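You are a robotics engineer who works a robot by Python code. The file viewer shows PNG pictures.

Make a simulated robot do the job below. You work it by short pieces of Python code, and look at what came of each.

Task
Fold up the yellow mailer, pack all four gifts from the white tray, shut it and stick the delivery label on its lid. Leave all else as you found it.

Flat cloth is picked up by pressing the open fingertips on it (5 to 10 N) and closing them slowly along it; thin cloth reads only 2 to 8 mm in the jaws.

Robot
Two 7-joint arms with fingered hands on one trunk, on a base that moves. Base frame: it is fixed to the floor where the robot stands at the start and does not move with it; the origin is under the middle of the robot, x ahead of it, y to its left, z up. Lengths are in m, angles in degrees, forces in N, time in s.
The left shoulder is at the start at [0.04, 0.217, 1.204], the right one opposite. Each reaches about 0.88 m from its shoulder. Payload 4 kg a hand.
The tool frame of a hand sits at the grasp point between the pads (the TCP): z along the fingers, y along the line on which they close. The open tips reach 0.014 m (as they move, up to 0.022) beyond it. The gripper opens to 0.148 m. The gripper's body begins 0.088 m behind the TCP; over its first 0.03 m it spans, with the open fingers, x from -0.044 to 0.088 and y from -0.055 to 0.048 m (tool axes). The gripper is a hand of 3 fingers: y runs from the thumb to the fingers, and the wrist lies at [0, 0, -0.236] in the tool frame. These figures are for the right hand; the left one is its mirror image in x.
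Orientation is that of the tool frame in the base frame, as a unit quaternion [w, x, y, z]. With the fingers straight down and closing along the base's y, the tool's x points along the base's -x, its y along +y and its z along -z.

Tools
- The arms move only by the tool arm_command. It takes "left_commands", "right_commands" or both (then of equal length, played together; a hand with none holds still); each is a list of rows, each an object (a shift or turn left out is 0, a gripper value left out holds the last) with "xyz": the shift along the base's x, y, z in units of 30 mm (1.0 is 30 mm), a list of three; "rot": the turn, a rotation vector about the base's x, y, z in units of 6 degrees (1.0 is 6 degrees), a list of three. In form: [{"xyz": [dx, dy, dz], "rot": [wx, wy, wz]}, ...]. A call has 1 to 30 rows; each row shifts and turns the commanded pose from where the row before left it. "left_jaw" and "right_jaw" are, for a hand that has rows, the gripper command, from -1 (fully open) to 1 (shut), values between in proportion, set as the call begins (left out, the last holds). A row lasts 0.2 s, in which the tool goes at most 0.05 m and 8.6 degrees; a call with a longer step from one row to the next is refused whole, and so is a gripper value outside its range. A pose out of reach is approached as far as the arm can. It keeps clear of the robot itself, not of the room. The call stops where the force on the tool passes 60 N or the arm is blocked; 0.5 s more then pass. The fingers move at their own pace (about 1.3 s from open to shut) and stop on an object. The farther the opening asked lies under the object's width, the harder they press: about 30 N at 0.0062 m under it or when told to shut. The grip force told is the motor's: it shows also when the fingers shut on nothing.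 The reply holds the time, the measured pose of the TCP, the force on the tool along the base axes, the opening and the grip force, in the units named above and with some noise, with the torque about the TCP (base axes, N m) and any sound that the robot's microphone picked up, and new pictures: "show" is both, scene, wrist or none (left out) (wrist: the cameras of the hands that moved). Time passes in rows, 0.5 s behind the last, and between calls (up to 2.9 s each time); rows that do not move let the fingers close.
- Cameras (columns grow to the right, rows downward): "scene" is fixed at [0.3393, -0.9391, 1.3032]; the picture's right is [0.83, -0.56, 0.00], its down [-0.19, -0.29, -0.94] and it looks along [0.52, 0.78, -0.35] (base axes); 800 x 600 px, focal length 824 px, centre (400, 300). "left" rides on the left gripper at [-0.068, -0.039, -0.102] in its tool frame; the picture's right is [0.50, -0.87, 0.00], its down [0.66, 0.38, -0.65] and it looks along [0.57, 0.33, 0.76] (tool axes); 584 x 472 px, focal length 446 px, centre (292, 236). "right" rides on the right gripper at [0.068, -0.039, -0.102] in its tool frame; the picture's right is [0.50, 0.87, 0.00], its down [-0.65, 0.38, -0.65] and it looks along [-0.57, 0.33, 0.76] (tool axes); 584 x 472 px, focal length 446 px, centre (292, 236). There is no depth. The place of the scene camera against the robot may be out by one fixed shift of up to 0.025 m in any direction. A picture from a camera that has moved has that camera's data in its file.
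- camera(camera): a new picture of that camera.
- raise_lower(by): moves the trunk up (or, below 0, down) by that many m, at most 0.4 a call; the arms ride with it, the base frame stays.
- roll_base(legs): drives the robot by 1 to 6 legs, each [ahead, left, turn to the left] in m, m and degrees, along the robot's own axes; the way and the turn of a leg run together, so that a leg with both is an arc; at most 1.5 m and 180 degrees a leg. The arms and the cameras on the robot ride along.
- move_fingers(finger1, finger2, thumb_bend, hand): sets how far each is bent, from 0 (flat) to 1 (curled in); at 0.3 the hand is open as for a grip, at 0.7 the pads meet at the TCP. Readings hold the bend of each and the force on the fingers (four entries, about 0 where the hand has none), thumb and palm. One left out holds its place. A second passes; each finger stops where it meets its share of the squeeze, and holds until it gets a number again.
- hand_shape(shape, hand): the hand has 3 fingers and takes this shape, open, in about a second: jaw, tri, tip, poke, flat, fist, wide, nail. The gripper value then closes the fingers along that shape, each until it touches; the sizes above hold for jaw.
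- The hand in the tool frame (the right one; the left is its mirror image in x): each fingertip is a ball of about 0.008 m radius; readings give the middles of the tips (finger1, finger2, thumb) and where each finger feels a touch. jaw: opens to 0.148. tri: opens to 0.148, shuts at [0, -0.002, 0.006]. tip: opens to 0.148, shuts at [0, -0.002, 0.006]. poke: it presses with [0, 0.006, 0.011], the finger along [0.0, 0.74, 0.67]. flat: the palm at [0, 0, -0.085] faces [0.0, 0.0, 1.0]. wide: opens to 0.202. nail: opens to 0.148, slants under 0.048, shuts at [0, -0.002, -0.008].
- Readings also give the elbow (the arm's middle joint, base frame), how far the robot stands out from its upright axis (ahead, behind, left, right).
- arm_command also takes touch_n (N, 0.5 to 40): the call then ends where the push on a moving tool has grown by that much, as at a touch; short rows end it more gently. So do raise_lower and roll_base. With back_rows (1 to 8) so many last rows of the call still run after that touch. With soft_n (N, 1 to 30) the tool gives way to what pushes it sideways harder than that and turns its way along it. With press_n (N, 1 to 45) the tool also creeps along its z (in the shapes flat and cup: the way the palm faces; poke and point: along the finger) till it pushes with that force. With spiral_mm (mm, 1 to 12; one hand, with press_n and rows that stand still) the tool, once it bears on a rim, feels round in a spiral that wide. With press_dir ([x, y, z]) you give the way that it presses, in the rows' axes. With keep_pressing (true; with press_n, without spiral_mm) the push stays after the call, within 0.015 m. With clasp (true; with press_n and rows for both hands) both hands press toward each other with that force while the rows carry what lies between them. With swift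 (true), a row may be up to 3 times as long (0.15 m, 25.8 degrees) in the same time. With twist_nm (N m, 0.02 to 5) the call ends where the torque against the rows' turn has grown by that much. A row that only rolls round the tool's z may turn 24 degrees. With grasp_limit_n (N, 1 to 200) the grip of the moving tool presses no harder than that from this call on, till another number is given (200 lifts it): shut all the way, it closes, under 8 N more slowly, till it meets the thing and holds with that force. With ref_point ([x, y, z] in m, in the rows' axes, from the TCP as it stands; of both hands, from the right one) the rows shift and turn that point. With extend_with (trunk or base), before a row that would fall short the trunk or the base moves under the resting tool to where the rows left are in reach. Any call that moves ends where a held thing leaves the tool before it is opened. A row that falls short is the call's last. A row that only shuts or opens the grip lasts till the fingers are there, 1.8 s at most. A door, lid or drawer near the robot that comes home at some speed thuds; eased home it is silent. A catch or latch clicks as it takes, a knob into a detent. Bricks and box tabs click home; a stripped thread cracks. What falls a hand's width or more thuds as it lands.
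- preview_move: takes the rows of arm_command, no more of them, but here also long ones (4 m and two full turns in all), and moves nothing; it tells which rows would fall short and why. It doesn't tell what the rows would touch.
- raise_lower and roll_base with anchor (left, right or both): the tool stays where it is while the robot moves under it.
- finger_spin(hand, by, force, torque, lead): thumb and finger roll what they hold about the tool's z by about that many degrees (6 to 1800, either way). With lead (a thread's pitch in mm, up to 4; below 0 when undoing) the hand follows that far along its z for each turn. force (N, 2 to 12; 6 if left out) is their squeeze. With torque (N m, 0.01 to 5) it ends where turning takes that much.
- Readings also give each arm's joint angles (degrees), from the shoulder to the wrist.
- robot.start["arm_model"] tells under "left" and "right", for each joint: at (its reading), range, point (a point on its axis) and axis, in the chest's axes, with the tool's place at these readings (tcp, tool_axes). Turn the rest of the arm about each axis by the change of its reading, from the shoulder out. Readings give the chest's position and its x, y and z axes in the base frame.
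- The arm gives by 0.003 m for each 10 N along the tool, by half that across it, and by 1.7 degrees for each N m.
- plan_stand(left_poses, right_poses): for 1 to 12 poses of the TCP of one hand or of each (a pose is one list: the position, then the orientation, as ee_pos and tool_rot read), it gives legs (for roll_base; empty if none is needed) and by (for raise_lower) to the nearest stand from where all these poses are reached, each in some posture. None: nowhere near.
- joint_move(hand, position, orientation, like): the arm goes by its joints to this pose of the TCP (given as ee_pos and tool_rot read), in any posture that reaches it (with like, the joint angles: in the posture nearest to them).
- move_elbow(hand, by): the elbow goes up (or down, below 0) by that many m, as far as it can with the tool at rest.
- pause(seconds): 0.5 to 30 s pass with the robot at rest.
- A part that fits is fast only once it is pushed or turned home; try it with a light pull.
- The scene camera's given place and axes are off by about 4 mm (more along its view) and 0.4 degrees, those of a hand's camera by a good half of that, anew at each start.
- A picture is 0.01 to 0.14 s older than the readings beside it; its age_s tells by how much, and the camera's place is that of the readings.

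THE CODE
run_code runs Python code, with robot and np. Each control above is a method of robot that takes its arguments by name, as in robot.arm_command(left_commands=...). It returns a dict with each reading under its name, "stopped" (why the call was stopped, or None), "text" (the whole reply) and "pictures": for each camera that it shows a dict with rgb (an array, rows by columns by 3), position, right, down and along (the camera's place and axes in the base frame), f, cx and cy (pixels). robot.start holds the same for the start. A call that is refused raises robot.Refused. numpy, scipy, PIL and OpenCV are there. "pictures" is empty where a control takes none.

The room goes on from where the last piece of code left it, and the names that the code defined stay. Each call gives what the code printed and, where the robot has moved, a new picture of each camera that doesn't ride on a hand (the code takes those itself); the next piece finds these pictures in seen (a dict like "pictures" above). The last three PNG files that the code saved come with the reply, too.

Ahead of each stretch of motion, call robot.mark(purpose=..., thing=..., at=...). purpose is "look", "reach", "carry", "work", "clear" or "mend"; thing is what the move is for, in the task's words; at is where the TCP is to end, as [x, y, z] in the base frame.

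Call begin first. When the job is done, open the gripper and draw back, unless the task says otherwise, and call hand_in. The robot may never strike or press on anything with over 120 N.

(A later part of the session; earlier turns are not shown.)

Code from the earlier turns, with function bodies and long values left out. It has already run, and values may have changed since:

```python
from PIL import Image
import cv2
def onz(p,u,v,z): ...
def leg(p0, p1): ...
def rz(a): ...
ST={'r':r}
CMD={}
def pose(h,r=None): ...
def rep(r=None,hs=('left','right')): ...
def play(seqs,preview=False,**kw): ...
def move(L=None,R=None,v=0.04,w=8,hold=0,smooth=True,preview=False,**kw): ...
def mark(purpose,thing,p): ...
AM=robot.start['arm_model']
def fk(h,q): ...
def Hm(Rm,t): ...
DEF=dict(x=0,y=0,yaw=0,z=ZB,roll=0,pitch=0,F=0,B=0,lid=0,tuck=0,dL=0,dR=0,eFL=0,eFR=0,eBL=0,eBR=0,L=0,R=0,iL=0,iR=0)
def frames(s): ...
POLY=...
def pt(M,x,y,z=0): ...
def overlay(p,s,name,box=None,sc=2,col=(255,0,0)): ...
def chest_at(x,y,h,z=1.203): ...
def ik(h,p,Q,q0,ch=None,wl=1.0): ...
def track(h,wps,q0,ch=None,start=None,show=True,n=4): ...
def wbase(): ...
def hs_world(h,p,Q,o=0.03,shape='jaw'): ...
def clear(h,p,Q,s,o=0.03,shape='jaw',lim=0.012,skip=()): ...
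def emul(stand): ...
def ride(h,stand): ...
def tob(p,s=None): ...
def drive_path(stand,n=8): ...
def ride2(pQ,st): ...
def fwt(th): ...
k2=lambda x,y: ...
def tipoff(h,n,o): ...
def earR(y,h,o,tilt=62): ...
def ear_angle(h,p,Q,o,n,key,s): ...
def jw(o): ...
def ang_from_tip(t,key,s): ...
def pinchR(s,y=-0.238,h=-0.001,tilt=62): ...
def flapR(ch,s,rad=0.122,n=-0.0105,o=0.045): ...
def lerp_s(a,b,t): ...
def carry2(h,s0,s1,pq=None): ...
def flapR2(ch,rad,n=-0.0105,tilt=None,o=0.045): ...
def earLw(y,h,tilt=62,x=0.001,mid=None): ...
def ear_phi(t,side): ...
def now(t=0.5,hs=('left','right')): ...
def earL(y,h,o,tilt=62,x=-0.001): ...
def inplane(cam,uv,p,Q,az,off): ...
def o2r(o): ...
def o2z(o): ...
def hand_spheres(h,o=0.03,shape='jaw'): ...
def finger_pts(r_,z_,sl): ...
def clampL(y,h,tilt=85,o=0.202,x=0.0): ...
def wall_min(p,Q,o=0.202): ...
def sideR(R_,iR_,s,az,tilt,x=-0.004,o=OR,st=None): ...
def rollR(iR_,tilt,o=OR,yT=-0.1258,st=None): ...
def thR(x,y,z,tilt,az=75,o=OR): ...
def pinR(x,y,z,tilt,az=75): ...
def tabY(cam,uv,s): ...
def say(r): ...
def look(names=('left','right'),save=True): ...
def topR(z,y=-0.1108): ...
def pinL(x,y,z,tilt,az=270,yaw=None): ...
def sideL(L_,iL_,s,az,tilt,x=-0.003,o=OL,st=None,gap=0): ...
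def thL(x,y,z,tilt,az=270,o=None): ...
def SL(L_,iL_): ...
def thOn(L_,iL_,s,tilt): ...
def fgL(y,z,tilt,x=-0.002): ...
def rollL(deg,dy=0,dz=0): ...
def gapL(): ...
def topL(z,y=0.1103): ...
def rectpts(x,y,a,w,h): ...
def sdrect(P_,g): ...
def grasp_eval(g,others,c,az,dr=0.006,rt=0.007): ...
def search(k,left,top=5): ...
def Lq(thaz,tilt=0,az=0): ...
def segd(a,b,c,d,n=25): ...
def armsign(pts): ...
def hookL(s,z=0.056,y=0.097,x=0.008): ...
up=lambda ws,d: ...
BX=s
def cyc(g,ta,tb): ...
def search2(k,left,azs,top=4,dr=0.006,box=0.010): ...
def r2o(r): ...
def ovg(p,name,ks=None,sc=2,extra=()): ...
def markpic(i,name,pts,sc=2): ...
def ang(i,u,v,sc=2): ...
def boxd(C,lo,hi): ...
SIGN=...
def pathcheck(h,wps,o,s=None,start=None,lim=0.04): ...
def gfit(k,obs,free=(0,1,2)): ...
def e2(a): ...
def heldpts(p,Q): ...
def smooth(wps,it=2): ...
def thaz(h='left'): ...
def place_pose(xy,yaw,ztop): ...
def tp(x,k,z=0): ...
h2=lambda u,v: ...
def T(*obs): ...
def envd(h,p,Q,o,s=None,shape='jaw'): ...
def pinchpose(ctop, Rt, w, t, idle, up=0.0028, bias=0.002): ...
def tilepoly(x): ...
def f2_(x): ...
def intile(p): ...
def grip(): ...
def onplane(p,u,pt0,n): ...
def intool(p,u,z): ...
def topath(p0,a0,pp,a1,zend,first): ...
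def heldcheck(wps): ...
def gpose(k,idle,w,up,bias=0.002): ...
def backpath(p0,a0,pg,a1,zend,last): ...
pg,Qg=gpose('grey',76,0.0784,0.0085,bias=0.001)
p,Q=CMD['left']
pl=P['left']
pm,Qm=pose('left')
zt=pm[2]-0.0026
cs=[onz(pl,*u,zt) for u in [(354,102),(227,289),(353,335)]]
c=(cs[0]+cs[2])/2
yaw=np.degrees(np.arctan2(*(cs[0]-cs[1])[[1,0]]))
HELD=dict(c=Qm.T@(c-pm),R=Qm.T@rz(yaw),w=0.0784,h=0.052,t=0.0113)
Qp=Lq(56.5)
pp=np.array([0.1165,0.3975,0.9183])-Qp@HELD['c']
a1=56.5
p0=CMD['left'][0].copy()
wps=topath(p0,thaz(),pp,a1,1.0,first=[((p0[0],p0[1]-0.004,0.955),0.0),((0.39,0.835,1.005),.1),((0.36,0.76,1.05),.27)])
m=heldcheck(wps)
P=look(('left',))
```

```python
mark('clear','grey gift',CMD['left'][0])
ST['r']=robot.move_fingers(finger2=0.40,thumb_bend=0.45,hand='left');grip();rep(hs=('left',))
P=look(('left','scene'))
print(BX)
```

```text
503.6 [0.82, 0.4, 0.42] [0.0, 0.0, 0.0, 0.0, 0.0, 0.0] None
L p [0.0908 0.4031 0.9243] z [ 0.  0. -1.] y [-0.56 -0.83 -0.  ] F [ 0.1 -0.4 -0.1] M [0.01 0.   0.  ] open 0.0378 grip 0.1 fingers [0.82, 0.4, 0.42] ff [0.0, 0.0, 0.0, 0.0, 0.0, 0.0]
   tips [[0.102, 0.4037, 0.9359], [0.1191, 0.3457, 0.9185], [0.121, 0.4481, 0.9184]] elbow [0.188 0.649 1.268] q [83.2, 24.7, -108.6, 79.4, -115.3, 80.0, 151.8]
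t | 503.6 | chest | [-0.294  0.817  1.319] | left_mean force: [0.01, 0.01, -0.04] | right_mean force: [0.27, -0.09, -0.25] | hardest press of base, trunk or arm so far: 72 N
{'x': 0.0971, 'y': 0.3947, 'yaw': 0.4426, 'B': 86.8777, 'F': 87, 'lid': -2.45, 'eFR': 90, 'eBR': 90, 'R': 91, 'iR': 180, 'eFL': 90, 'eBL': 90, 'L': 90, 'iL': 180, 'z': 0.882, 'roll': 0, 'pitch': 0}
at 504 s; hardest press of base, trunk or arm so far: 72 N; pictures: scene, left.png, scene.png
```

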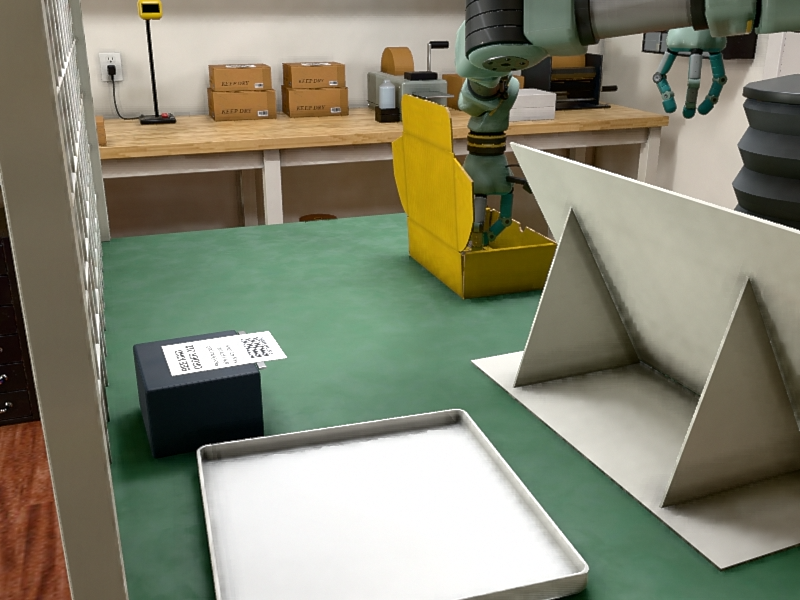

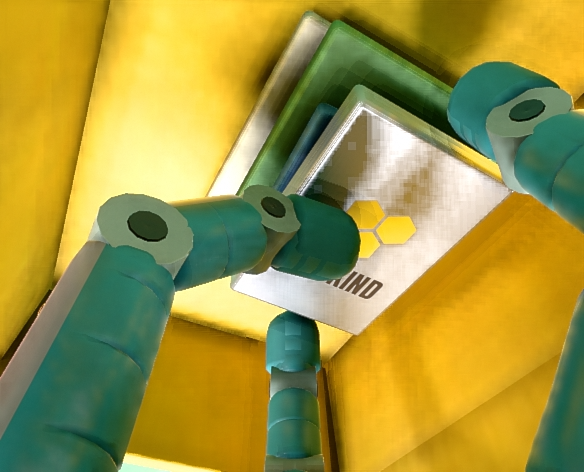

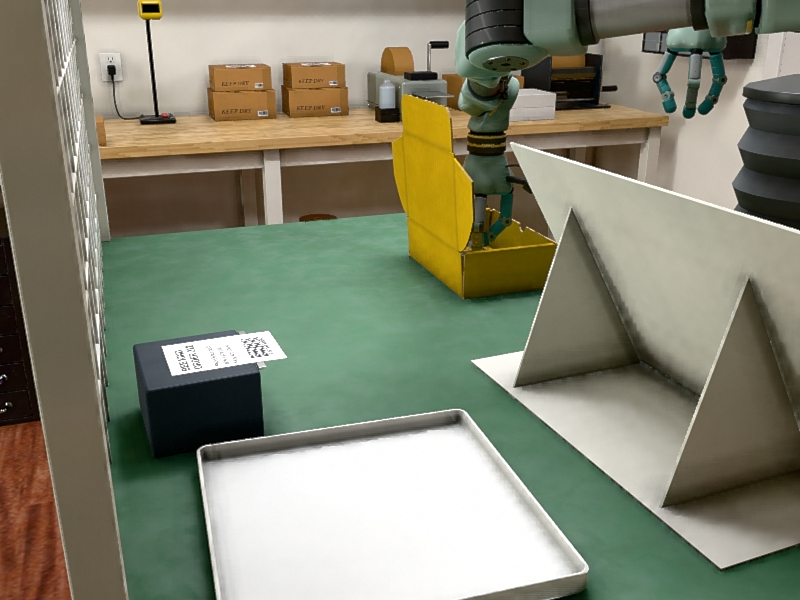

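```python
print(DEF)
for k,v in POLY.items(): print(k,np.round(v,4).tolist())
print(AM['left']['range'],AM['right']['range'])
overlay(P['scene'],BX,'ov.png',(370,80,570,310),5)
c2_=cv2.resize(P['scene']['rgb'][80:310,370:570],None,fx=5,fy=5,interpolation=cv2.INTER_CUBIC);Image.fromarray(c2_).save('c.png')
```

```text
{'x': 0, 'y': 0, 'yaw': 0, 'z': 0.882, 'roll': 0, 'pitch': 0, 'F': 0, 'B': 0, 'lid': 0, 'tuck': 0, 'dL': 0, 'dR': 0, 'eFL': 0, 'eFR': 0, 'eBL': 0, 'eBR': 0, 'L': 0, 'R': 0, 'iL': 0, 'iR': 0}
base [[-0.074, -0.115], [0.074, -0.115], [0.074, 0.115], [-0.074, 0.115]]
F [[0.0, -0.114], [0.068, -0.114], [0.068, -0.01], [0.061, -0.007], [0.058, 0.0], [0.061, 0.007], [0.068, 0.01], [0.068, 0.114], [0.0, 0.114]]
B [[0.0, -0.114], [0.0695, -0.114], [0.0695, 0.114], [0.0, 0.114]]
lid [[0.0, -0.106], [0.1435, -0.106], [0.1435, 0.106], [0.0, 0.106]]
tuck [[0.0, -0.101], [0.044, -0.101], [0.058, -0.095], [0.064, -0.081], [0.064, 0.081], [0.058, 0.095], [0.044, 0.101], [0.0, 0.101]]
eFR [[0.0, -0.003], [0.067, -0.003], [0.07, -0.006], [0.07, -0.05], [0.046, -0.063], [0.0, -0.066]]
eBL [[0.0, -0.003], [0.067, -0.003], [0.07, -0.006], [0.07, -0.05], [0.046, -0.063], [0.0, -0.066]]
eFL [[0.0, 0.003], [0.067, 0.003], [0.07, 0.006], [0.07, 0.05], [0.046, 0.063], [0.0, 0.066]]
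eBR [[0.0, 0.003], [0.067, 0.003], [0.07, 0.006], [0.07, 0.05], [0.046, 0.063], [0.0, 0.066]]
dL [[0.0, -0.001], [0.012, -0.004], [0.025, -0.012], [0.04, -0.03], [0.058, -0.063], [0.058, -0.117], [0.0, -0.138]]
dR [[0.0, 0.001], [0.012, 0.004], [0.025, 0.012], [0.04, 0.03], [0.058, 0.063], [0.058, 0.117], [0.0, 0.138]]
L [[0.0, -0.0745], [0.069, -0.0745], [0.069, 0.0745], [0.0, 0.0745]]
sL [[0.0, -0.072], [0.0063, -0.072], [0.0063, 0.072], [0.0, 0.072]]
iL [[0.0, -0.0715], [0.066, -0.068], [0.066, -0.053], [0.069, -0.052], [0.069, -0.025], [0.066, -0.024], [0.066, 0.024], [0.069, 0.025], [0.069, 0.052], [0.066, 0.053], [0.066, 0.068], [0.0, 0.0715]]
R [[0.0, -0.0745], [0.069, -0.0745], [0.069, 0.0745], [0.0, 0.0745]]
sR [[0.0, -0.072], [0.0063, -0.072], [0.0063, 0.072], [0.0, 0.072]]
iR [[0.0, -0.0715], [0.066, -0.068], [0.066, -0.053], [0.069, -0.052], [0.069, -0.025], [0.066, -0.024], [0.066, 0.024], [0.069, 0.025], [0.069, 0.052], [0.066, 0.053], [0.066, 0.068], [0.0, 0.0715]]
[[-66.0, 170.0], [-23.0, 147.0], [-147.0, 147.0], [2.0, 144.0], [-164.0, 164.0], [-164.0, 164.0], [-172.0, 172.0]] [[-66.0, 170.0], [-23.0, 147.0], [-147.0, 147.0], [2.0, 144.0], [-164.0, 164.0], [-164.0, 164.0], [-172.0, 172.0]]
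at 504 s; hardest press of base, trunk or arm so far: 72 N; pictures: ov.png, c.png
```

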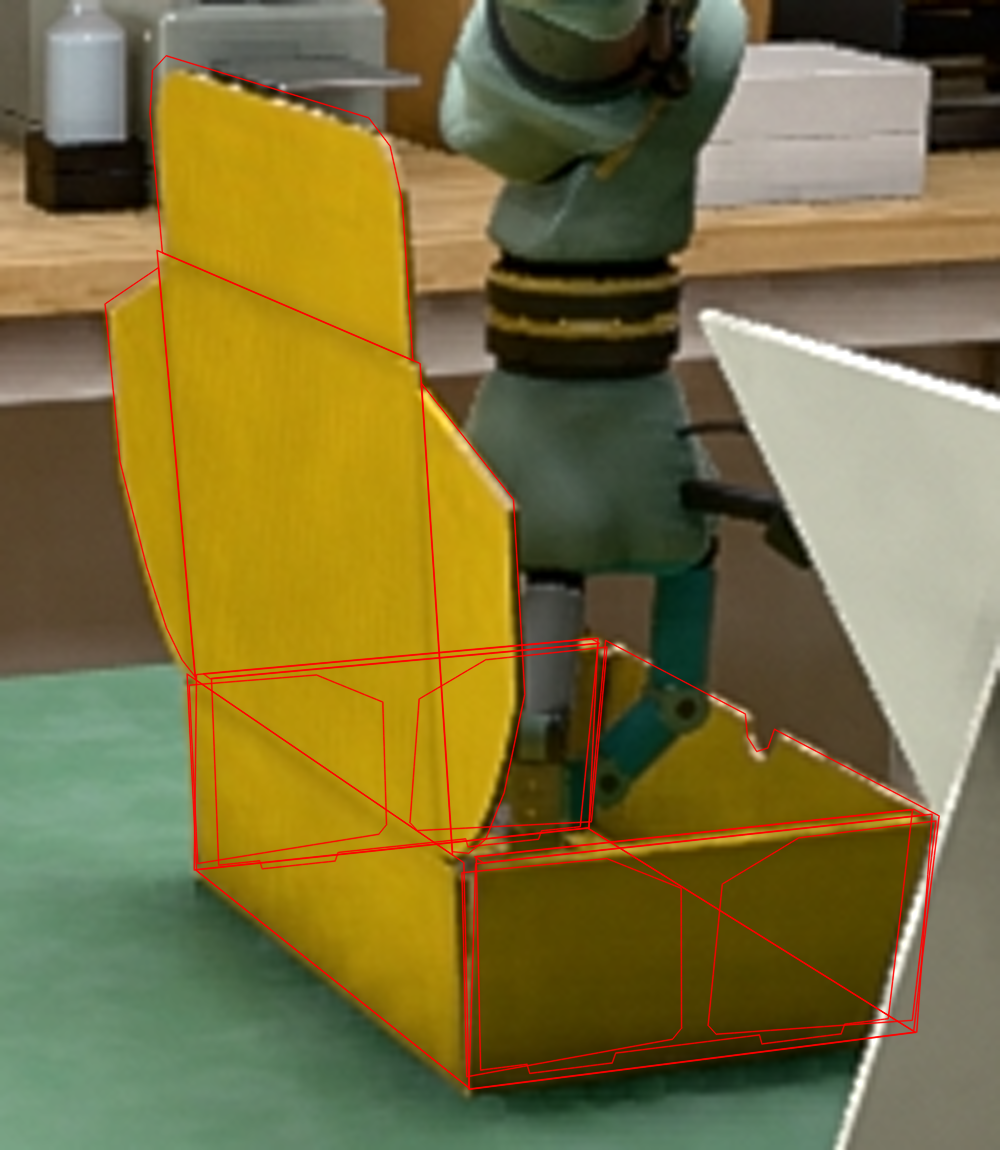

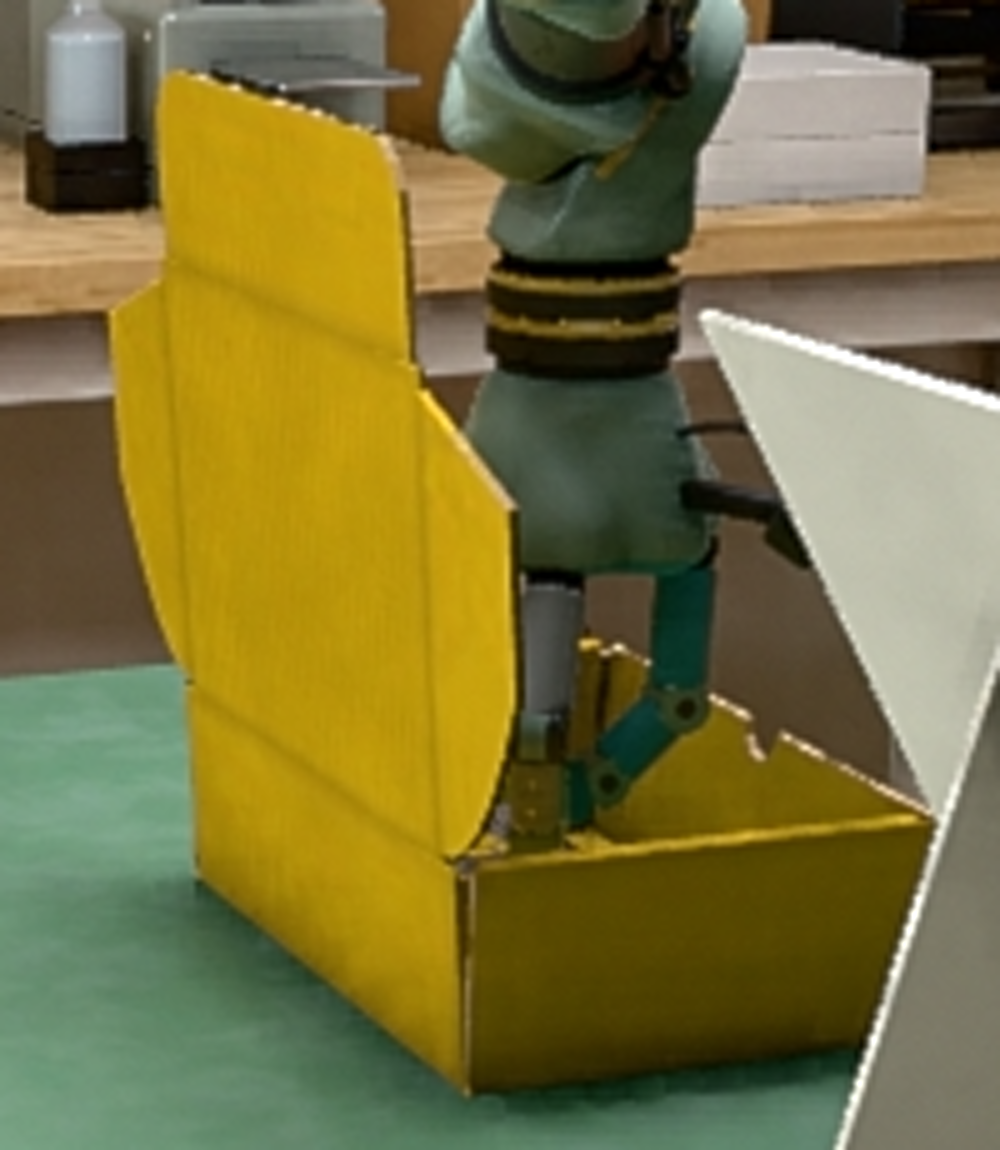

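```python
def st(th=None,fl=None,tk=None,s=None):
    s=dict(s or BX)
    if th is not None: s['lid']=180-s['B']-th
    if fl is not None: s['dL']=s['dR']=fl
    if tk is not None: s['tuck']=tk
    return s
def flap_pose(h,s,ps,pt_,beta,gam=0,single='th',back=0):
    k='dL' if h=='left' else 'dR';M=frames(s)[k];sg=-1 if h=='left' else 1
    S=M[:3,0];Tt=sg*M[:3,1];n=M[:3,2]
    c=pt(M,ps,sg*pt_,-0.001)
    a=np.cos(np.radians(beta))*Tt+np.sin(np.radians(beta))*S
    a2=np.cos(np.radians(gam))*a-np.sin(np.radians(gam))*n;n2=np.cos(np.radians(gam))*n+np.sin(np.radians(gam))*a
    z=-a2;y=-n2;Q=np.c_[np.cross(y,z),y,z]
    if single=='f2':   # turn so that finger 2 takes the thumb's place
        Q=Q@rz(120 if h=='right' else -120)
    return c-0.003*n2-(0.006+back)*z,Q
TH0=180-BX['B']-BX['lid'];print(TH0)
for h in('left','right'):
    p,Q=flap_pose(h,st(TH0,0,0),0.036,0.105,30,0,'f2');C,R_,N=hs_world(h,p,Q,0.006);print(h,[(n,tob(c).round(3)) for c,n in zip(C,N) if 'tip' in n or n=='cam'])
for single in('th','f2'):
  for ps,pt_,beta,gam in[(0.036,0.105,30,0),(0.033,0.108,35,0),(0.033,0.108,30,10),(0.033,0.108,15,0)]:
    print('--',single,ps,pt_,beta,gam)
    for th,fl,tk in[(TH0,0,0),(TH0,50,0),(TH0,100,0),(40,100,0),(35,98,0),(30,98,0),(40,95,65)]:
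        s=st(th,fl,tk);p,Q=flap_pose('left',s,ps,pt_,beta,gam,single)
        print('  ',round(th),fl,tk,clear('left',p,Q,s,0.006,lim=0.007,skip=('dL',)))
```

```text
95.5723
left [('f1tip', array([0.097, 0.15 , 0.168])), ('f2tip', array([0.081, 0.142, 0.175])), ('thtip', array([0.098, 0.134, 0.178])), ('cam', array([0.185, 0.199, 0.264])), ('cam', array([0.16 , 0.202, 0.273]))]
right [('f1tip', array([ 0.097, -0.15 ,  0.168])), ('f2tip', array([ 0.081, -0.142,  0.175])), ('thtip', array([ 0.098, -0.134,  0.178])), ('cam', array([ 0.185, -0.199,  0.264])), ('cam', array([ 0.16 , -0.202,  0.273]))]
-- th 0.036 0.105 30 0
   96 0 0 
   96 50 0 
   96 100 0 
   40 100 0 sL-f21:-2 sL-f22:-1 L-f22:-1 F-f22:0 L-f21:0 eFL-f22:2 iL-f21:3 iL-f22:3 eFL-f21:4 F-f21:4
   35 98 0 L-f21:-8 sL-f21:-7 L-f22:-6 eFL-f21:-5 eFL-f22:-4 F-f22:-4 sL-f20:-2 iL-f21:-1 F-f21:-1 sL-f22:-1 L-f20:0 iL-f20:2 iL-f22:3 eFL-f20:4
   30 98 0 L-f21:-9 eFL-f21:-8 sL-f20:-8 L-f20:-7 eFL-f20:-7 L-f22:-6 eFL-f22:-4 sL-f21:-4 F-f22:-4 iL-f20:-3 iL-f21:-2 F-f21:-1 sL-f2tip:1 iL-f22:3 iL-f2tip:3 L-f2tip:5
   40 95 65 L-f22:2 sL-f21:3 tuck-th2:3 L-f21:3 sL-f22:3 F-f22:5 eFL-f22:6 eFL-f21:7
-- th 0.033 0.108 35 0
   96 0 0 
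   96 50 0 
   96 100 0 
   40 100 0 sL-f22:-3 L-f22:-1 sL-f21:-1 F-f22:1 L-f21:1 eFL-f22:2 iL-f22:2 iL-f21:3 eFL-f21:4 F-f21:6
   35 98 0 L-f21:-8 L-f22:-7 sL-f21:-6 eFL-f21:-5 eFL-f22:-4 F-f22:-3 sL-f22:-2 iL-f21:0 sL-f20:1 F-f21:1 iL-f22:2 L-f20:3 iL-f20:5 eFL-f20:7
   30 98 0 L-f21:-9 sL-f20:-8 L-f20:-7 eFL-f21:-7 sL-f21:-7 L-f22:-7 eFL-f22:-4 eFL-f20:-4 F-f22:-3 iL-f21:-2 iL-f20:-2 F-f21:1 iL-f22:2 sL-f2tip:5
   40 95 65 L-f22:2 sL-f22:3 sL-f21:3 L-f21:4 tuck-th2:4 F-f22:6 eFL-f22:6
-- th 0.033 0.108 30 10
   96 0 0 
   96 50 0 
   96 100 0 
   40 100 0 sL-f22:3 L-f22:3 sL-f21:3 L-f21:4 F-f22:7
   35 98 0 L-f21:-3 sL-f21:-2 L-f22:1 eFL-f21:1 sL-f20:2 sL-f22:3 eFL-f22:4 L-f20:4 iL-f21:4 F-f22:5 iL-f20:6 F-f21:6
   30 98 0 L-f21:-8 L-f20:-6 sL-f20:-6 sL-f21:-6 eFL-f21:-5 eFL-f20:-2 iL-f20:-0 iL-f21:0 L-f22:1 eFL-f22:4 F-f22:5 sL-f2tip:5 F-f21:6
   40 95 65 tuck-th2:-1
-- th 0.033 0.108 15 0
   96 0 0 
   96 50 0 
   96 100 0 
   40 100 0 
   35 98 0 sL-f21:3 L-f21:4 F-f21:6 sL-f20:6 F-f22:7
   30 98 0 L-f21:-8 sL-f21:-8 sL-f20:-5 eFL-f21:-4 F-f21:-3 L-f20:-3 iL-f21:-1 F-f22:-0 iL-f20:0 eFL-f20:1 eFL-f22:1 L-f22:2 sL-f22:6 sL-f2tip:6
   40 95 65 tuck-th2:-7
-- f2 0.036 0.105 30 0
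   96 0 0 
   96 50 0 
   96 100 0 
   40 100 0 sL-f11:-2 sL-f12:-1 L-f12:-1 F-f12:0 L-f11:0 eFL-f12:2 iL-f11:3 iL-f12:3 eFL-f11:4 F-f11:4
   35 98 0 L-f11:-8 sL-f11:-7 L-f12:-6 eFL-f11:-5 eFL-f12:-4 F-f12:-4 sL-f10:-2 iL-f11:-1 F-f11:-1 sL-f12:-1 L-f10:0 iL-f10:2 iL-f12:3 eFL-f10:4
   30 98 0 L-f11:-9 eFL-f11:-8 sL-f10:-8 L-f10:-7 eFL-f10:-7 L-f12:-6 eFL-f12:-4 sL-f11:-4 F-f12:-4 iL-f10:-3 iL-f11:-2 F-f11:-1 sL-f1tip:1 iL-f12:3 iL-f1tip:3 L-f1tip:5
   40 95 65 L-f12:2 sL-f11:3 tuck-f22:3 L-f11:3 sL-f12:3 F-f12:5 eFL-f12:6 eFL-f11:7
-- f2 0.033 0.108 35 0
   96 0 0 
   96 50 0 
   96 100 0 
   40 100 0 sL-f12:-3 L-f12:-1 sL-f11:-1 F-f12:1 L-f11:1 eFL-f12:2 iL-f12:2 iL-f11:3 eFL-f11:4 F-f11:6
   35 98 0 L-f11:-8 L-f12:-7 sL-f11:-6 eFL-f11:-5 eFL-f12:-4 F-f12:-3 sL-f12:-2 iL-f11:0 sL-f10:1 F-f11:1 iL-f12:2 L-f10:3 iL-f10:5 eFL-f10:7
   30 98 0 L-f11:-9 sL-f10:-8 L-f10:-7 eFL-f11:-7 sL-f11:-7 L-f12:-7 eFL-f12:-4 eFL-f10:-4 F-f12:-3 iL-f11:-2 iL-f10:-2 F-f11:1 iL-f12:2 sL-f1tip:5
   40 95 65 L-f12:2 sL-f12:3 sL-f11:3 L-f11:4 tuck-f22:4 F-f12:6 eFL-f12:6
-- f2 0.033 0.108 30 10
   96 0 0 
   96 50 0 
   96 100 0 
   40 100 0 sL-f12:3 L-f12:3 sL-f11:3 L-f11:4 F-f12:7
   35 98 0 L-f11:-3 sL-f11:-2 L-f12:1 eFL-f11:1 sL-f10:2 sL-f12:3 eFL-f12:4 L-f10:4 iL-f11:4 F-f12:5 iL-f10:6 F-f11:6
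   30 98 0 L-f11:-8 L-f10:-6 sL-f10:-6 sL-f11:-6 eFL-f11:-5 eFL-f10:-2 iL-f10:-0 iL-f11:0 L-f12:1 eFL-f12:4 F-f12:5 sL-f1tip:5 F-f11:6
   40 95 65 tuck-f22:-1
-- f2 0.033 0.108 15 0
   96 0 0 
   96 50 0 
   96 100 0 
   40 100 0 
   35 98 0 sL-f11:3 L-f11:4 F-f11:6 sL-f10:6 F-f12:7
   30 98 0 L-f11:-8 sL-f11:-8 sL-f10:-5 eFL-f11:-4 F-f11:-3 L-f10:-3 iL-f11:-1 F-f12:-0 iL-f10:0 eFL-f10:1 eFL-f12:1 L-f12:2 sL-f12:6 sL-f1tip:6
   40 95 65 tuck-f22:-7
at 504 s; hardest press of base, trunk or arm so far: 72 N; pictures: none, as the robot has not moved
```

```python
def Bpath(h,ps,pt_,beta,gam,single,thend=45,FL=99):
    w=[flap_pose(h,st(TH0,0,0),ps,pt_,beta,gam,single,back=0.05)]
    w+=[flap_pose(h,st(TH0,f,0),ps,pt_,beta,gam,single) for f in np.linspace(0,FL,6)]
    w+=[flap_pose(h,st(t,FL,0),ps,pt_,beta,gam,single) for t in np.linspace(TH0,thend,5)[1:]]
    return w
def runik(h,w,q0,ch):
    q=np.array(q0,float);out=[]
    for p,Q in w:
        q,e,pts=ik(h,p,Q,q,ch);out.append((q.copy(),e,pts))
    return out
def summ(h,out):
    qs=np.array([o[0] for o in out]);rg=np.array(AM[h]['range'])
    return f"err {max(o[1] for o in out):.1f} jump {abs(np.diff(qs,axis=0)).max():.0f} marg {np.minimum(qs-rg[:,0],rg[:,1]-qs).min():.0f} q0 {qs[0].round(0)} q1 {qs[-1].round(0)} |q6|max {abs(qs[:,5]).max():.0f} elb0 {out[1][2][3].round(2)} elb1 {out[-1][2][3].round(2)}"
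qL=ST['r']['left_joint angles'];qR=ST['r']['right_joint angles']
seeds={'left':[[70,40,-80,70,-130,100,a] for a in(-100,0,100)],'right':[[70,40,-80,70,-130,100,a] for a in(-100,0,100)]+[[70,40,-70,80,60,-100,a] for a in(-100,0,100)]+[[70,40,-70,80,140,-100,a] for a in(-50,)]}
for bx in(-0.42,-0.48):
  ch=chest_at(bx,0.395,0,1.318)
  for h,beta in(('left',33),('right',20)):
    for single in('th','f2'):
        w=Bpath(h,0.033,0.108,beta,3,single);seen_=set()
        for q0 in seeds[h]:
            out=runik(h,w,q0,ch);key=tuple((out[0][0]/40).round())
            if max(o[1] for o in out)<3 and key not in seen_: seen_.add(key);print(bx,h,single,summ(h,out))
```

```text
-0.42 right f2 err 0.0 jump 27 marg 10 q0 [  77.   17.  -47.   48.  129. -139. -160.] q1 [  52.   32.  -95.  130.   26. -121.   -8.] |q6|max 139 elb0 [-0.04  0.1   1.22] elb1 [-0.12  0.01  1.12]
-0.42 right f2 err 0.0 jump 26 marg 14 q0 [  74.   14.  -36.   48.  126. -149. -154.] q1 [  51.   32.  -94.  130.   25. -121.   -9.] |q6|max 149 elb0 [-0.04  0.11  1.21] elb1 [-0.13  0.01  1.11]
at 504 s; hardest press of base, trunk or arm so far: 72 N; pictures: none, as the robot has not moved
```

```python
ch=chest_at(-0.42,0.395,0,1.318)
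a,B,pts=fk('left',[0,0,0,2,0,0,0]);print(pts.round(3),a.round(3))
for h,beta in(('left',33),):
    for single in('th','f2'):
        w=Bpath(h,0.033,0.108,beta,3,single)
        for q0 in ([70,40,-80,70,-130,100,0],[70,40,-70,80,60,-100,-100],[70,40,-70,80,60,-100,100]):
            out=runik(h,w,q0,ch);print(single,q0)
            for (p,Q),(q,e,pts) in zip(w,out): print('  ',p.round(3),'%.1f'%e,q.round(0),pts[3].round(2),pts[5].round(2))
```

```text
[[ 0.035  0.147  0.001]
 [ 0.035  0.217  0.001]
 [ 0.035  0.217 -0.109]
 [ 0.067  0.217 -0.364]
 [ 0.04   0.217 -0.454]
 [ 0.047  0.217 -0.643]
 [ 0.05   0.217 -0.698]] [ 0.057  0.217 -0.878]
th [70, 40, -80, 70, -130, 100, 0]
   [0.195 0.565 1.105] 0.0 [  74.   23.  -47.   49. -137.  128.  158.] [-0.04  0.74  1.24] [0.23 0.69 1.3 ]
   [0.189 0.538 1.063] 0.0 [  68.   22.  -45.   52. -137.  123.  163.] [-0.05  0.73  1.21] [0.22 0.67 1.26]
   [0.177 0.537 1.065] 12.7 [  56.   18.  -21.   68. -164.  136.  172.] [-0.07  0.72  1.15] [0.18 0.67 1.26]
   [0.165 0.532 1.066] 51.4 [  55.   18.  -17.   67. -164.  138.  172.] [-0.08  0.71  1.14] [0.18 0.69 1.25]
   [0.156 0.523 1.067] 90.6 [  52.   16.  -11.   66. -164.  139.  172.] [-0.08  0.71  1.13] [0.18 0.7  1.23]
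   [0.15  0.512 1.067] 118.7 [  17.  -23.   33.  113. -164.   96.  172.] [-0.25  0.48  1.  ] [-0.04  0.65  1.08]
   [0.149 0.5   1.067] 139.4 [  17.  -23.   32.  112. -164.   94.  172.] [-0.26  0.48  1.  ] [-0.04  0.65  1.08]
   [0.124 0.5   1.059] 119.7 [  13.  -23.   31.  117. -164.   96.  172.] [-0.28  0.48  0.99] [-0.07  0.65  1.08]
   [0.102 0.499 1.045] 102.0 [   9.  -23.   30.  121. -164.   96.  172.] [-0.3   0.48  0.99] [-0.09  0.65  1.08]
   [0.083 0.499 1.027] 0.0 [ -2. -16. -15. 129.  -3. -76. 121.] [-0.36  0.5   0.97] [-0.13  0.49  1.13]
   [0.069 0.499 1.005] 0.0 [-11.  -8. -19. 124. -22. -47. 130.] [-0.42  0.55  0.96] [-0.16  0.49  1.05]
th [70, 40, -70, 80, 60, -100, -100]
   [0.195 0.565 1.105] 0.0 [  83.   28.  -77.   49.  148. -109.   57.] [-0.05  0.76  1.29] [0.23 0.69 1.3 ]
   [0.189 0.538 1.063] 0.0 [  77.   27.  -72.   52.  140. -105.   57.] [-0.05  0.75  1.25] [0.22 0.67 1.26]
   [0.177 0.537 1.065] 0.0 [ 74.  36. -72.  75. 125. -88.  81.] [-0.08  0.8   1.25] [0.16 0.66 1.26]
   [0.165 0.532 1.066] 0.0 [ 74.  41. -74.  92. 108. -79. 110.] [-0.09  0.83  1.25] [0.11 0.64 1.27]
   [0.156 0.523 1.067] 0.0 [ 75.  40. -77. 103.  93. -81. 145.] [-0.09  0.83  1.25] [0.07 0.6  1.27]
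   [0.15  0.512 1.067] 2.5 [  39.   -1.  -11.  108.   86. -164.  172.] [-0.13  0.6   1.06] [0.04 0.55 1.27]
   [0.149 0.5   1.067] 0.0 [  38.  -19.   -4.  106.   48. -160.  165.] [-0.14  0.49  1.07] [0.04 0.49 1.28]
   [0.124 0.5   1.059] 0.0 [  27.  -12.  -14.  120.   37. -141.  158.] [-0.19  0.53  1.02] [-0.03  0.49  1.24]
   [0.102 0.499 1.045] 0.0 [  16.   -4.  -23.  128.   20. -117.  152.] [-0.25  0.57  0.98] [-0.09  0.49  1.19]
   [0.083 0.499 1.027] 0.0 [  5.   2. -30. 129.  -1. -90. 150.] [-0.32  0.61  0.96] [-0.13  0.49  1.13]
   [0.069 0.499 1.005] 0.0 [ -5.   4. -30. 124. -27. -59. 151.] [-0.39  0.62  0.95] [-0.16  0.49  1.05]
th [70, 40, -70, 80, 60, -100, 100]
   [0.195 0.565 1.105] 0.0 [  74.   24.  -49.   49.  135. -127.   69.] [-0.04  0.74  1.25] [0.23 0.69 1.3 ]
   [0.189 0.538 1.063] 0.0 [  69.   22.  -48.   52.  129. -121.   67.] [-0.05  0.73  1.22] [0.22 0.67 1.26]
   [0.177 0.537 1.065] 0.0 [  63.   30.  -47.   75.  118. -107.   90.] [-0.08  0.78  1.19] [0.16 0.66 1.26]
   [0.165 0.532 1.066] 0.0 [  60.   34.  -49.   92.  105. -100.  116.] [-0.1   0.8   1.18] [0.11 0.64 1.27]
   [0.156 0.523 1.067] 0.0 [  60.   35.  -53.  103.   93. -101.  146.] [-0.1   0.8   1.18] [0.07 0.6  1.27]
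   [0.15  0.512 1.067] 2.5 [  39.   -1.  -11.  108.   86. -164.  172.] [-0.13  0.6   1.06] [0.04 0.55 1.27]
   [0.149 0.5   1.067] 0.0 [  38.  -19.   -4.  106.   48. -160.  165.] [-0.14  0.49  1.07] [0.04 0.49 1.28]
   [0.124 0.5   1.059] 0.0 [  27.  -12.  -14.  120.   37. -141.  158.] [-0.19  0.53  1.02] [-0.03  0.49  1.24]
   [0.102 0.499 1.045] 0.0 [  16.   -4.  -23.  128.   20. -117.  152.] [-0.25  0.57  0.98] [-0.09  0.49  1.19]
   [0.083 0.499 1.027] 0.0 [  5.   2. -30. 129.  -1. -90. 150.] [-0.32  0.61  0.96] [-0.13  0.49  1.13]
   [0.069 0.499 1.005] 0.0 [ -5.   4. -30. 124. -27. -59. 151.] [-0.39  0.62  0.95] [-0.16  0.49  1.05]
f2 [70, 40, -80, 70, -130, 100, 0]
   [0.195 0.565 1.105] 0.0 [  82.   28.  -72.   49. -107.  111.  -74.] [-0.05  0.76  1.28] [0.23 0.69 1.3 ]
   [0.189 0.538 1.063] 0.0 [  77.   27.  -72.   52. -106.  105.  -69.] [-0.05  0.75  1.25] [0.22 0.67 1.26]
   [0.177 0.537 1.065] 0.0 [  70.   35.  -64.   75. -113.   93.  -32.] [-0.08  0.8   1.23] [0.16 0.66 1.26]
   [0.165 0.532 1.066] 0.0 [  67.   38.  -62.   92. -125.   88.    1.] [-0.1   0.82  1.21] [0.11 0.64 1.27]
   [0.156 0.523 1.067] 0.0 [  68.   38.  -66.  103. -140.   90.   32.] [-0.09  0.82  1.22] [0.07 0.6  1.27]
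   [0.15  0.512 1.067] 0.0 [  75.   35.  -77.  108. -151.   96.   61.] [-0.07  0.8   1.24] [0.05 0.55 1.28]
   [0.149 0.5   1.067] 0.0 [  85.   28.  -91.  106. -154.  102.   87.] [-0.04  0.76  1.29] [0.04 0.49 1.28]
   [0.124 0.5   1.059] 0.0 [  97.   26. -116.  120. -164.   92.  118.] [-0.04  0.75  1.35] [-0.03  0.49  1.24]
   [0.102 0.499 1.045] 14.8 [ 114.    2. -147.  125. -164.   81.  162.] [-0.04  0.61  1.45] [-0.07  0.47  1.21]
   [0.083 0.499 1.027] 36.6 [ 109.   -7. -147.  123. -164.   97.  164.] [-0.03  0.55  1.42] [-0.1   0.43  1.17]
   [0.069 0.499 1.005] 57.7 [ 103.  -13. -147.  119. -164.  110.  164.] [-0.03  0.51  1.38] [-0.12  0.4   1.13]
f2 [70, 40, -70, 80, 60, -100, -100]
   [0.195 0.565 1.105] 0.0 [  71.   21.  -36.   49.  130. -137. -165.] [-0.04  0.72  1.23] [0.23 0.69 1.3 ]
   [0.189 0.538 1.063] 0.0 [  64.   17.  -29.   52.  122. -136. -165.] [-0.05  0.7   1.19] [0.22 0.67 1.26]
   [0.177 0.537 1.065] 0.0 [  56.   23.  -29.   75.  114. -125. -143.] [-0.08  0.74  1.15] [0.16 0.66 1.26]
   [0.165 0.532 1.066] 0.0 [  52.   26.  -31.   92.  104. -118. -120.] [-0.1   0.76  1.13] [0.11 0.64 1.27]
   [0.156 0.523 1.067] 0.0 [  51.   27.  -37.  103.   94. -118.  -93.] [-0.1   0.76  1.13] [0.07 0.6  1.27]
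   [0.15  0.512 1.067] 0.0 [  55.   26.  -47.  108.   88. -124.  -62.] [-0.09  0.75  1.14] [0.05 0.55 1.28]
   [0.149 0.5   1.067] 0.0 [  64.   23.  -61.  106.   91. -132.  -30.] [-0.06  0.73  1.18] [0.04 0.49 1.28]
   [0.124 0.5   1.059] 0.0 [  59.   27.  -67.  120.   75. -130.  -23.] [-0.08  0.75  1.16] [-0.03  0.49  1.24]
   [0.102 0.499 1.045] 0.0 [  53.   29.  -75.  128.   54. -129.  -18.] [-0.11  0.76  1.13] [-0.09  0.49  1.19]
   [0.083 0.499 1.027] 0.0 [  49.   30.  -86.  129.   29. -125.  -14.] [-0.13  0.77  1.1 ] [-0.13  0.49  1.13]
   [0.069 0.499 1.005] 0.0 [  45.   30.  -97.  124.    6. -123.   -7.] [-0.15  0.77  1.08] [-0.16  0.49  1.05]
f2 [70, 40, -70, 80, 60, -100, 100]
   [0.195 0.565 1.105] 0.0 [  87.   29.  -88.   49.  154. -103.  172.] [-0.05  0.76  1.3 ] [0.23 0.69 1.3 ]
   [0.189 0.538 1.063] 0.0 [ 84.  28. -91.  52. 151. -95. 169.] [-0.04  0.75  1.29] [0.22 0.67 1.26]
   [0.177 0.537 1.065] 0.0 [ 103.   32. -127.   75.  157.  -55.  172.] [-0.06  0.79  1.37] [0.16 0.66 1.26]
   [0.165 0.532 1.066] 8.3 [ 114.   29. -147.   91.  164.  -26.  172.] [-0.07  0.77  1.43] [0.11 0.65 1.26]
   [0.156 0.523 1.067] 34.2 [ 114.   33. -147.  100.  164.   -7.  172.] [-0.08  0.8   1.42] [0.07 0.66 1.24]
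   [0.15  0.512 1.067] 54.0 [ 111.   32. -147.  117.  164.   38.  163.] [-0.07  0.79  1.41] [-0.01  0.62  1.2 ]
   [0.149 0.5   1.067] 65.0 [ 109.   22. -147.  124.  164.   71.  164.] [-0.05  0.74  1.41] [-0.05  0.56  1.19]
   [0.124 0.5   1.059] 0.0 [ 61.  28. -70. 120. 164. 127.  68.] [-0.08  0.76  1.17] [-0.03  0.49  1.24]
   [0.102 0.499 1.045] 0.0 [ 54.  29. -76. 128. 142. 128.  71.] [-0.11  0.76  1.13] [-0.09  0.49  1.19]
   [0.083 0.499 1.027] 0.0 [ 45.  30. -81. 129. 120. 123.  75.] [-0.14  0.77  1.09] [-0.13  0.49  1.13]
   [0.069 0.499 1.005] 0.0 [ 37.  30. -87. 124. 102. 114.  85.] [-0.18  0.77  1.05] [-0.16  0.49  1.05]
at 504 s; hardest press of base, trunk or arm so far: 72 N; pictures: none, as the robot has not moved
```

```python
def flap_pose(h,s,ps,pt_,beta,gam=0,single='th',back=0):
    k='dL' if h=='left' else 'dR';M=frames(s)[k];sg=-1 if h=='left' else 1
    S=M[:3,0];Tt=sg*M[:3,1];n=M[:3,2]
    c=pt(M,ps,sg*pt_,-0.001)
    a=np.cos(np.radians(beta))*Tt+np.sin(np.radians(beta))*S
    a2=np.cos(np.radians(gam))*a-np.sin(np.radians(gam))*n;n2=np.cos(np.radians(gam))*n+np.sin(np.radians(gam))*a
    z=-a2;y=-n2;Q=np.c_[np.cross(y,z),y,z]
    if single!='th': Q=Q@rz((120 if h=='right' else -120)*(1 if single=='f2' else -1))
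    return c-0.003*n2-(0.006+back)*z,Q
def armpts(pts):
    # capsule samples: upper arm, elbow, forearm, wrist
    C=[];R_=[]
    for a,b,r0,r1 in((pts[1],pts[3],0.06,0.07),(pts[3],pts[5],0.06,0.045)):
        for t in np.linspace(0,1,7): C.append(a+(b-a)*t);R_.append(r0+(r1-r0)*t)
    C.append(pts[5]);R_.append(0.065)
    return np.array(C),np.array(R_)
def signd(C,R_): return (np.linalg.norm(C[:,None]-SIGN[None],axis=2).min(1)-R_).min()
for bx in(-0.38,-0.41):
  ch=chest_at(bx,0.395,0,1.318)
  for h,beta in(('left',32),('right',20)):
    for single,q7 in(('f1',-40),('f2',-160)):
        w=Bpath(h,0.033,0.108,beta,3,single)
        out=runik(h,w,[75,28,-60,55,135,-120,q7],ch)
        print(bx,h,single,summ(h,out))
        if h=='left': print('    sign arm %.0f'%(1000*min(signd(*armpts(o[2])) for o in out)),'hand',[round(1000*envd(h,p,Q,0.04)['sign'][0]) for p,Q in w[:4]],envd(h,*w[0],0.04)['sign'][1])
for h,beta in(('left',32),('right',20)):
    for th,fl,tk in[(TH0,0,0),(TH0,50,0),(TH0,99,0),(60,99,0),(45,99,0),(45,93,0),(45,93,60)]:
        s=st(th,fl,tk);p,Q=flap_pose(h,s,0.033,0.108,beta,3,'f1')
        print(h,round(th),fl,tk,clear(h,p,Q,s,0.006,lim=0.02,skip=('dL','dR')))
```

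```text
-0.38 left f1 err 0.0 jump 34 marg 8 q0 [  72.   32.  -55.   67.  139. -119.  -45.] q1 [  48.   28. -106.  129.   16. -139.  126.] |q6|max 142 elb0 [-0.03  0.77  1.21] elb1 [-0.1   0.76  1.09]
    sign arm 63 hand [32, 38, 64, 91] cam
-0.38 left f2 err 0.0 jump 33 marg 8 q0 [  69.   30.  -47.   67.  137. -126. -161.] q1 [  48.   28. -106.  129.   16. -139.    6.] |q6|max 141 elb0 [-0.03  0.75  1.18] elb1 [-0.1   0.76  1.09]
    sign arm 63 hand [51, 58, 64, 55] palm
-0.38 right f1 err 0.0 jump 28 marg 7 q0 [  79.   28.  -64.   66.  137. -124.  -39.] q1 [  55.   31. -105.  135.   33. -136.  127.] |q6|max 136 elb0 [-0.01  0.04  1.24] elb1 [-0.07  0.02  1.12]
-0.38 right f2 err 0.0 jump 27 marg 7 q0 [  77.   27.  -59.   66.  136. -129. -155.] q1 [  54.   31. -104.  135.   33. -136.    7.] |q6|max 136 elb0 [-0.01  0.05  1.22] elb1 [-0.08  0.02  1.12]
-0.41 left f1 err 0.0 jump 33 marg 13 q0 [  75.   27.  -55.   54.  137. -122.  -50.] q1 [  49.   29. -103.  126.   13. -130.  121.] |q6|max 131 elb0 [-0.04  0.75  1.22] elb1 [-0.12  0.76  1.1 ]
    sign arm 63 hand [32, 38, 64, 91] cam
-0.41 left f2 err 0.0 jump 32 marg 6 q0 [  72.   24.  -45.   54.  134. -130. -166.] q1 [  47.   30. -100.  126.   10. -128.   -3.] |q6|max 131 elb0 [-0.04  0.72  1.19] elb1 [-0.13  0.77  1.09]
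    sign arm 63 hand [51, 58, 64, 55] palm
-0.41 right f1 err 0.0 jump 28 marg 12 q0 [  80.   23.  -63.   53.  135. -126.  -45.] q1 [  56.   31. -102.  131.   30. -126.  120.] |q6|max 126 elb0 [-0.03  0.07  1.25] elb1 [-0.1   0.01  1.13]
-0.41 right f2 err 0.0 jump 27 marg 11 q0 [  78.   21.  -56.   53.  133. -132. -161.] q1 [  54.   32.  -99.  131.   28. -125.   -3.] |q6|max 132 elb0 [-0.03  0.08  1.22] elb1 [-0.11  0.01  1.12]
left 96 0 0 lid-f21:16 lid-f20:17 lid-f2tip:18
left 96 50 0 lid-f21:17 lid-f20:18 lid-f2tip:18
left 96 99 0 lid-f21:17 lid-f20:18 lid-f2tip:18
left 60 99 0 lid-f21:17 lid-f20:18 lid-f2tip:18
left 45 99 0 sL-th2:13 sL-th1:14 L-th2:14 L-th1:16 F-th2:16 iL-th2:17 lid-f21:17 lid-f20:18 iL-th1:18 eFL-th2:18 lid-f2tip:18 eFL-th1:19 F-th1:19
left 45 93 0 lid-f21:17 lid-f20:18 sL-th2:18 sL-th1:18 lid-f2tip:18 L-th2:19 L-th1:19
left 45 93 60 tuck-f12:7 lid-f21:17 lid-f20:18 sL-th2:18 sL-th1:18 lid-f2tip:18 L-th2:19 tuck-f11:19 L-th1:19 tuck-f21:19
right 96 0 0 lid-f21:13 lid-f20:14 lid-f2tip:17 tuck-f21:18
right 96 50 0 lid-f21:14 lid-f20:15 lid-f2tip:18
right 96 99 0 lid-f21:14 lid-f20:15 lid-f2tip:18
right 60 99 0 lid-f21:14 lid-f20:15 lid-f2tip:18
right 45 99 0 lid-f21:14 lid-f20:15 lid-f2tip:18
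right 45 93 0 lid-f21:14 lid-f20:15 lid-f2tip:18
right 45 93 60 tuck-f12:-6 tuck-f11:12 lid-f21:14 lid-f20:15 lid-f2tip:18 tuck-f21:20
at 504 s; hardest press of base, trunk or arm so far: 72 N; pictures: none, as the robot has not moved
```

```python
STAND=(-0.40,0.395,0.0);chS=chest_at(*STAND,1.318)
def jsim(h,q0,q1,ch,n=12,o=0.1):
    cp,cR=ch
    for t in np.linspace(0,1,n):
        q=np.array(q0)*(1-t)+np.array(q1)*t;a,B,pts=fk(h,q);p=cp+cR@a;Q=cR@B;pts=cp+pts@cR.T
        d=envd(h,p,Q,o);print('  ',p.round(2),'z',Q[:,2].round(1),'elb',pts[3].round(2),' '.join(f'{k} {v[0]*1000:.0f}' for k,v in d.items() if v[0]<0.12),'arm-sign %.0f'%(1000*signd(*armpts(pts))))
qL=ST['r']['left_joint angles'];print(wbase(),pose('left')[0],thaz())
# retreat before the drive
ret=[((0.088,0.404,1.0),Lq(56.5)),((0.04,0.47,1.08),Lq(56.5)),((0.0,0.53,1.10),Lq(56.5))]
q=track('left',ret,qL)
b0=wbase();M=lambda b:Hm(rz(b[2]),[b[0],b[1],0])
for t in np.linspace(0,1,7):
    lg=np.array(leg(b0,STAND))*t;th=np.radians(lg[2]);A=np.array([[np.sin(th),-(1-np.cos(th))],[1-np.cos(th),np.sin(th)]])/th if t else np.eye(2)
    d=rz(b0[2])[:2,:2]@A@lg[:2];b=(b0[0]+d[0],b0[1]+d[1],b0[2]+lg[2]);Tm=M(b)@np.linalg.inv(M(b0))
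    print(np.round(b,3),'L',pt(Tm,*ret[-1][0]).round(2),'R',pt(Tm,*pose('right')[0]).round(2))
wL=Bpath('left',0.033,0.108,32,3,'f1')
p1,Q1=flap_pose('left',st(TH0,0,0),0.033,0.108,32,3,'f1');pw=p1+[-0.07,0.0,0.10]
q1,e,pts=ik('left',pw,Q1,[75,28,-60,65,135,-120,-45],chS);print(q,q1,e)
jsim('left',q,q1,chS)
```

```text
(np.float64(-0.2963882536247626), np.float64(0.8240200629603824), np.float64(-62.05)) [0.0908 0.4031 0.9243] 56.248246868754855
l [0.088 0.404 1.   ] err 0.0 q [  86.   27.  -99.   84. -121.   94.  148.] elb [0.2  0.66 1.29] wr [0.09 0.4  1.24]
l [0.04 0.47 1.08] err 0.0 q [  88.   33.  -88.  107. -127.  111.  156.] elb [0.22 0.68 1.31] wr [0.04 0.47 1.32]
l [0.   0.53 1.1 ] err 0.0 q [  82.   34.  -76.  123. -136.  127.  162.] elb [0.22 0.69 1.28] wr [-0.    0.53  1.34]
[ -0.296   0.824 -62.05 ] L [0.   0.53 1.1 ] R [-0.29  0.38  1.12]
[ -0.345   0.764 -51.708] L [-0.    0.53  1.1 ] R [-0.26  0.33  1.12]
[ -0.383   0.697 -41.367] L [-0.    0.53  1.1 ] R [-0.22  0.29  1.12]
[ -0.408   0.624 -31.025] L [-0.    0.52  1.1 ] R [-0.17  0.25  1.12]
[ -0.419   0.548 -20.683] L [-0.    0.52  1.1 ] R [-0.12  0.22  1.12]
[ -0.416   0.47  -10.342] L [-0.    0.52  1.1 ] R [-0.06  0.2   1.12]
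[-0.4    0.395  0.   ] L [-0.    0.52  1.1 ] R [-0.01  0.19  1.12]
[  81.6988   33.9339  -76.1157  122.9979 -135.7773  126.7526  161.757 ] [  77.0187   38.4365  -59.8334   86.1785  143.9228 -113.9362  -32.263 ] 0.0012426769911769594
   [-0.    0.52  1.1 ] z [ 0. -0. -1.] elb [-0.04  0.79  1.28] box 117 arm-sign 209
   [-0.04  0.46  1.12] z [-0.2 -0.3 -0.9] elb [-0.04  0.79  1.28]  arm-sign 209
   [-0.06  0.39  1.18] z [-0.4 -0.6 -0.7] elb [-0.05  0.8   1.28]  arm-sign 210
   [-0.05  0.35  1.27] z [-0.4 -0.8 -0.3] elb [-0.05  0.8   1.28]  arm-sign 211
   [0.01 0.33 1.36] z [-0.2 -1.   0. ] elb [-0.05  0.8   1.28]  arm-sign 211
   [0.1  0.34 1.42] z [ 0.1 -1.   0.3] elb [-0.05  0.8   1.27]  arm-sign 206
   [0.2  0.38 1.42] z [ 0.5 -0.8  0.3] elb [-0.05  0.81  1.27]  arm-sign 201
   [0.28 0.43 1.37] z [ 0.7 -0.7  0.1] elb [-0.05  0.81  1.27]  arm-sign 195
   [0.3  0.48 1.29] z [ 0.8 -0.6 -0.3] elb [-0.06  0.81  1.27] shelf 111 box 93 arm-sign 188
   [0.26 0.5  1.21] z [ 0.6 -0.5 -0.6] elb [-0.06  0.81  1.27] box 54 arm-sign 179
   [0.19 0.52 1.17] z [ 0.2 -0.5 -0.8] elb [-0.06  0.82  1.27] sign 100 box 44 arm-sign 172
   [0.12 0.54 1.16] z [-0.1 -0.5 -0.8] elb [-0.06  0.82  1.27] sign 98 box 44 arm-sign 166
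at 504 s; hardest press of base, trunk or arm so far: 72 N; pictures: none, as the robot has not moved
```

```python
p0=CMD['left'][0].copy()
ret=smooth([(p0,56.3),((p0[0]-0.002,p0[1],1.0),56.3),((0.045,0.45,1.08),40),((-0.02,0.53,1.13),10)])
pathcheck('left',ret[2:],0.1,start=ret[1])
mark('clear','grey gift',ret[-1][0])
move(L=ret,v=0.04,w=8);rep(hs=('left',))
P=look(('left','scene'))
```

```text
left box 36 f1tip [0.08 0.41 1.  ]
L p [-0.0183  0.5306  1.1284] z [-0.  0. -1.] y [-0.98 -0.18  0.  ] F [-1.   0.4  0.4] M [-0.01 -0.01  0.  ] open 0.037 grip 0.1 fingers [0.82, 0.4, 0.42] ff [0.0, 0.0, 0.0, 0.1, 0.1, 0.0]
   tips [[-0.01, 0.5229, 1.14], [-0.04, 0.4703, 1.1227], [0.0338, 0.5404, 1.1225]] elbow [0.207 0.693 1.419] q [108.7, 31.6, -103.7, 124.1, -106.8, 93.4, 133.9]
t | 506.0 | chest | [-0.295  0.817  1.319] | left joints allow a turn about the tool's z of: [300.0, -40.0] | hardest press of base, trunk or arm so far: 72 N
at 506 s; hardest press of base, trunk or arm so far: 72 N; pictures: scene, left.png, scene.png
```

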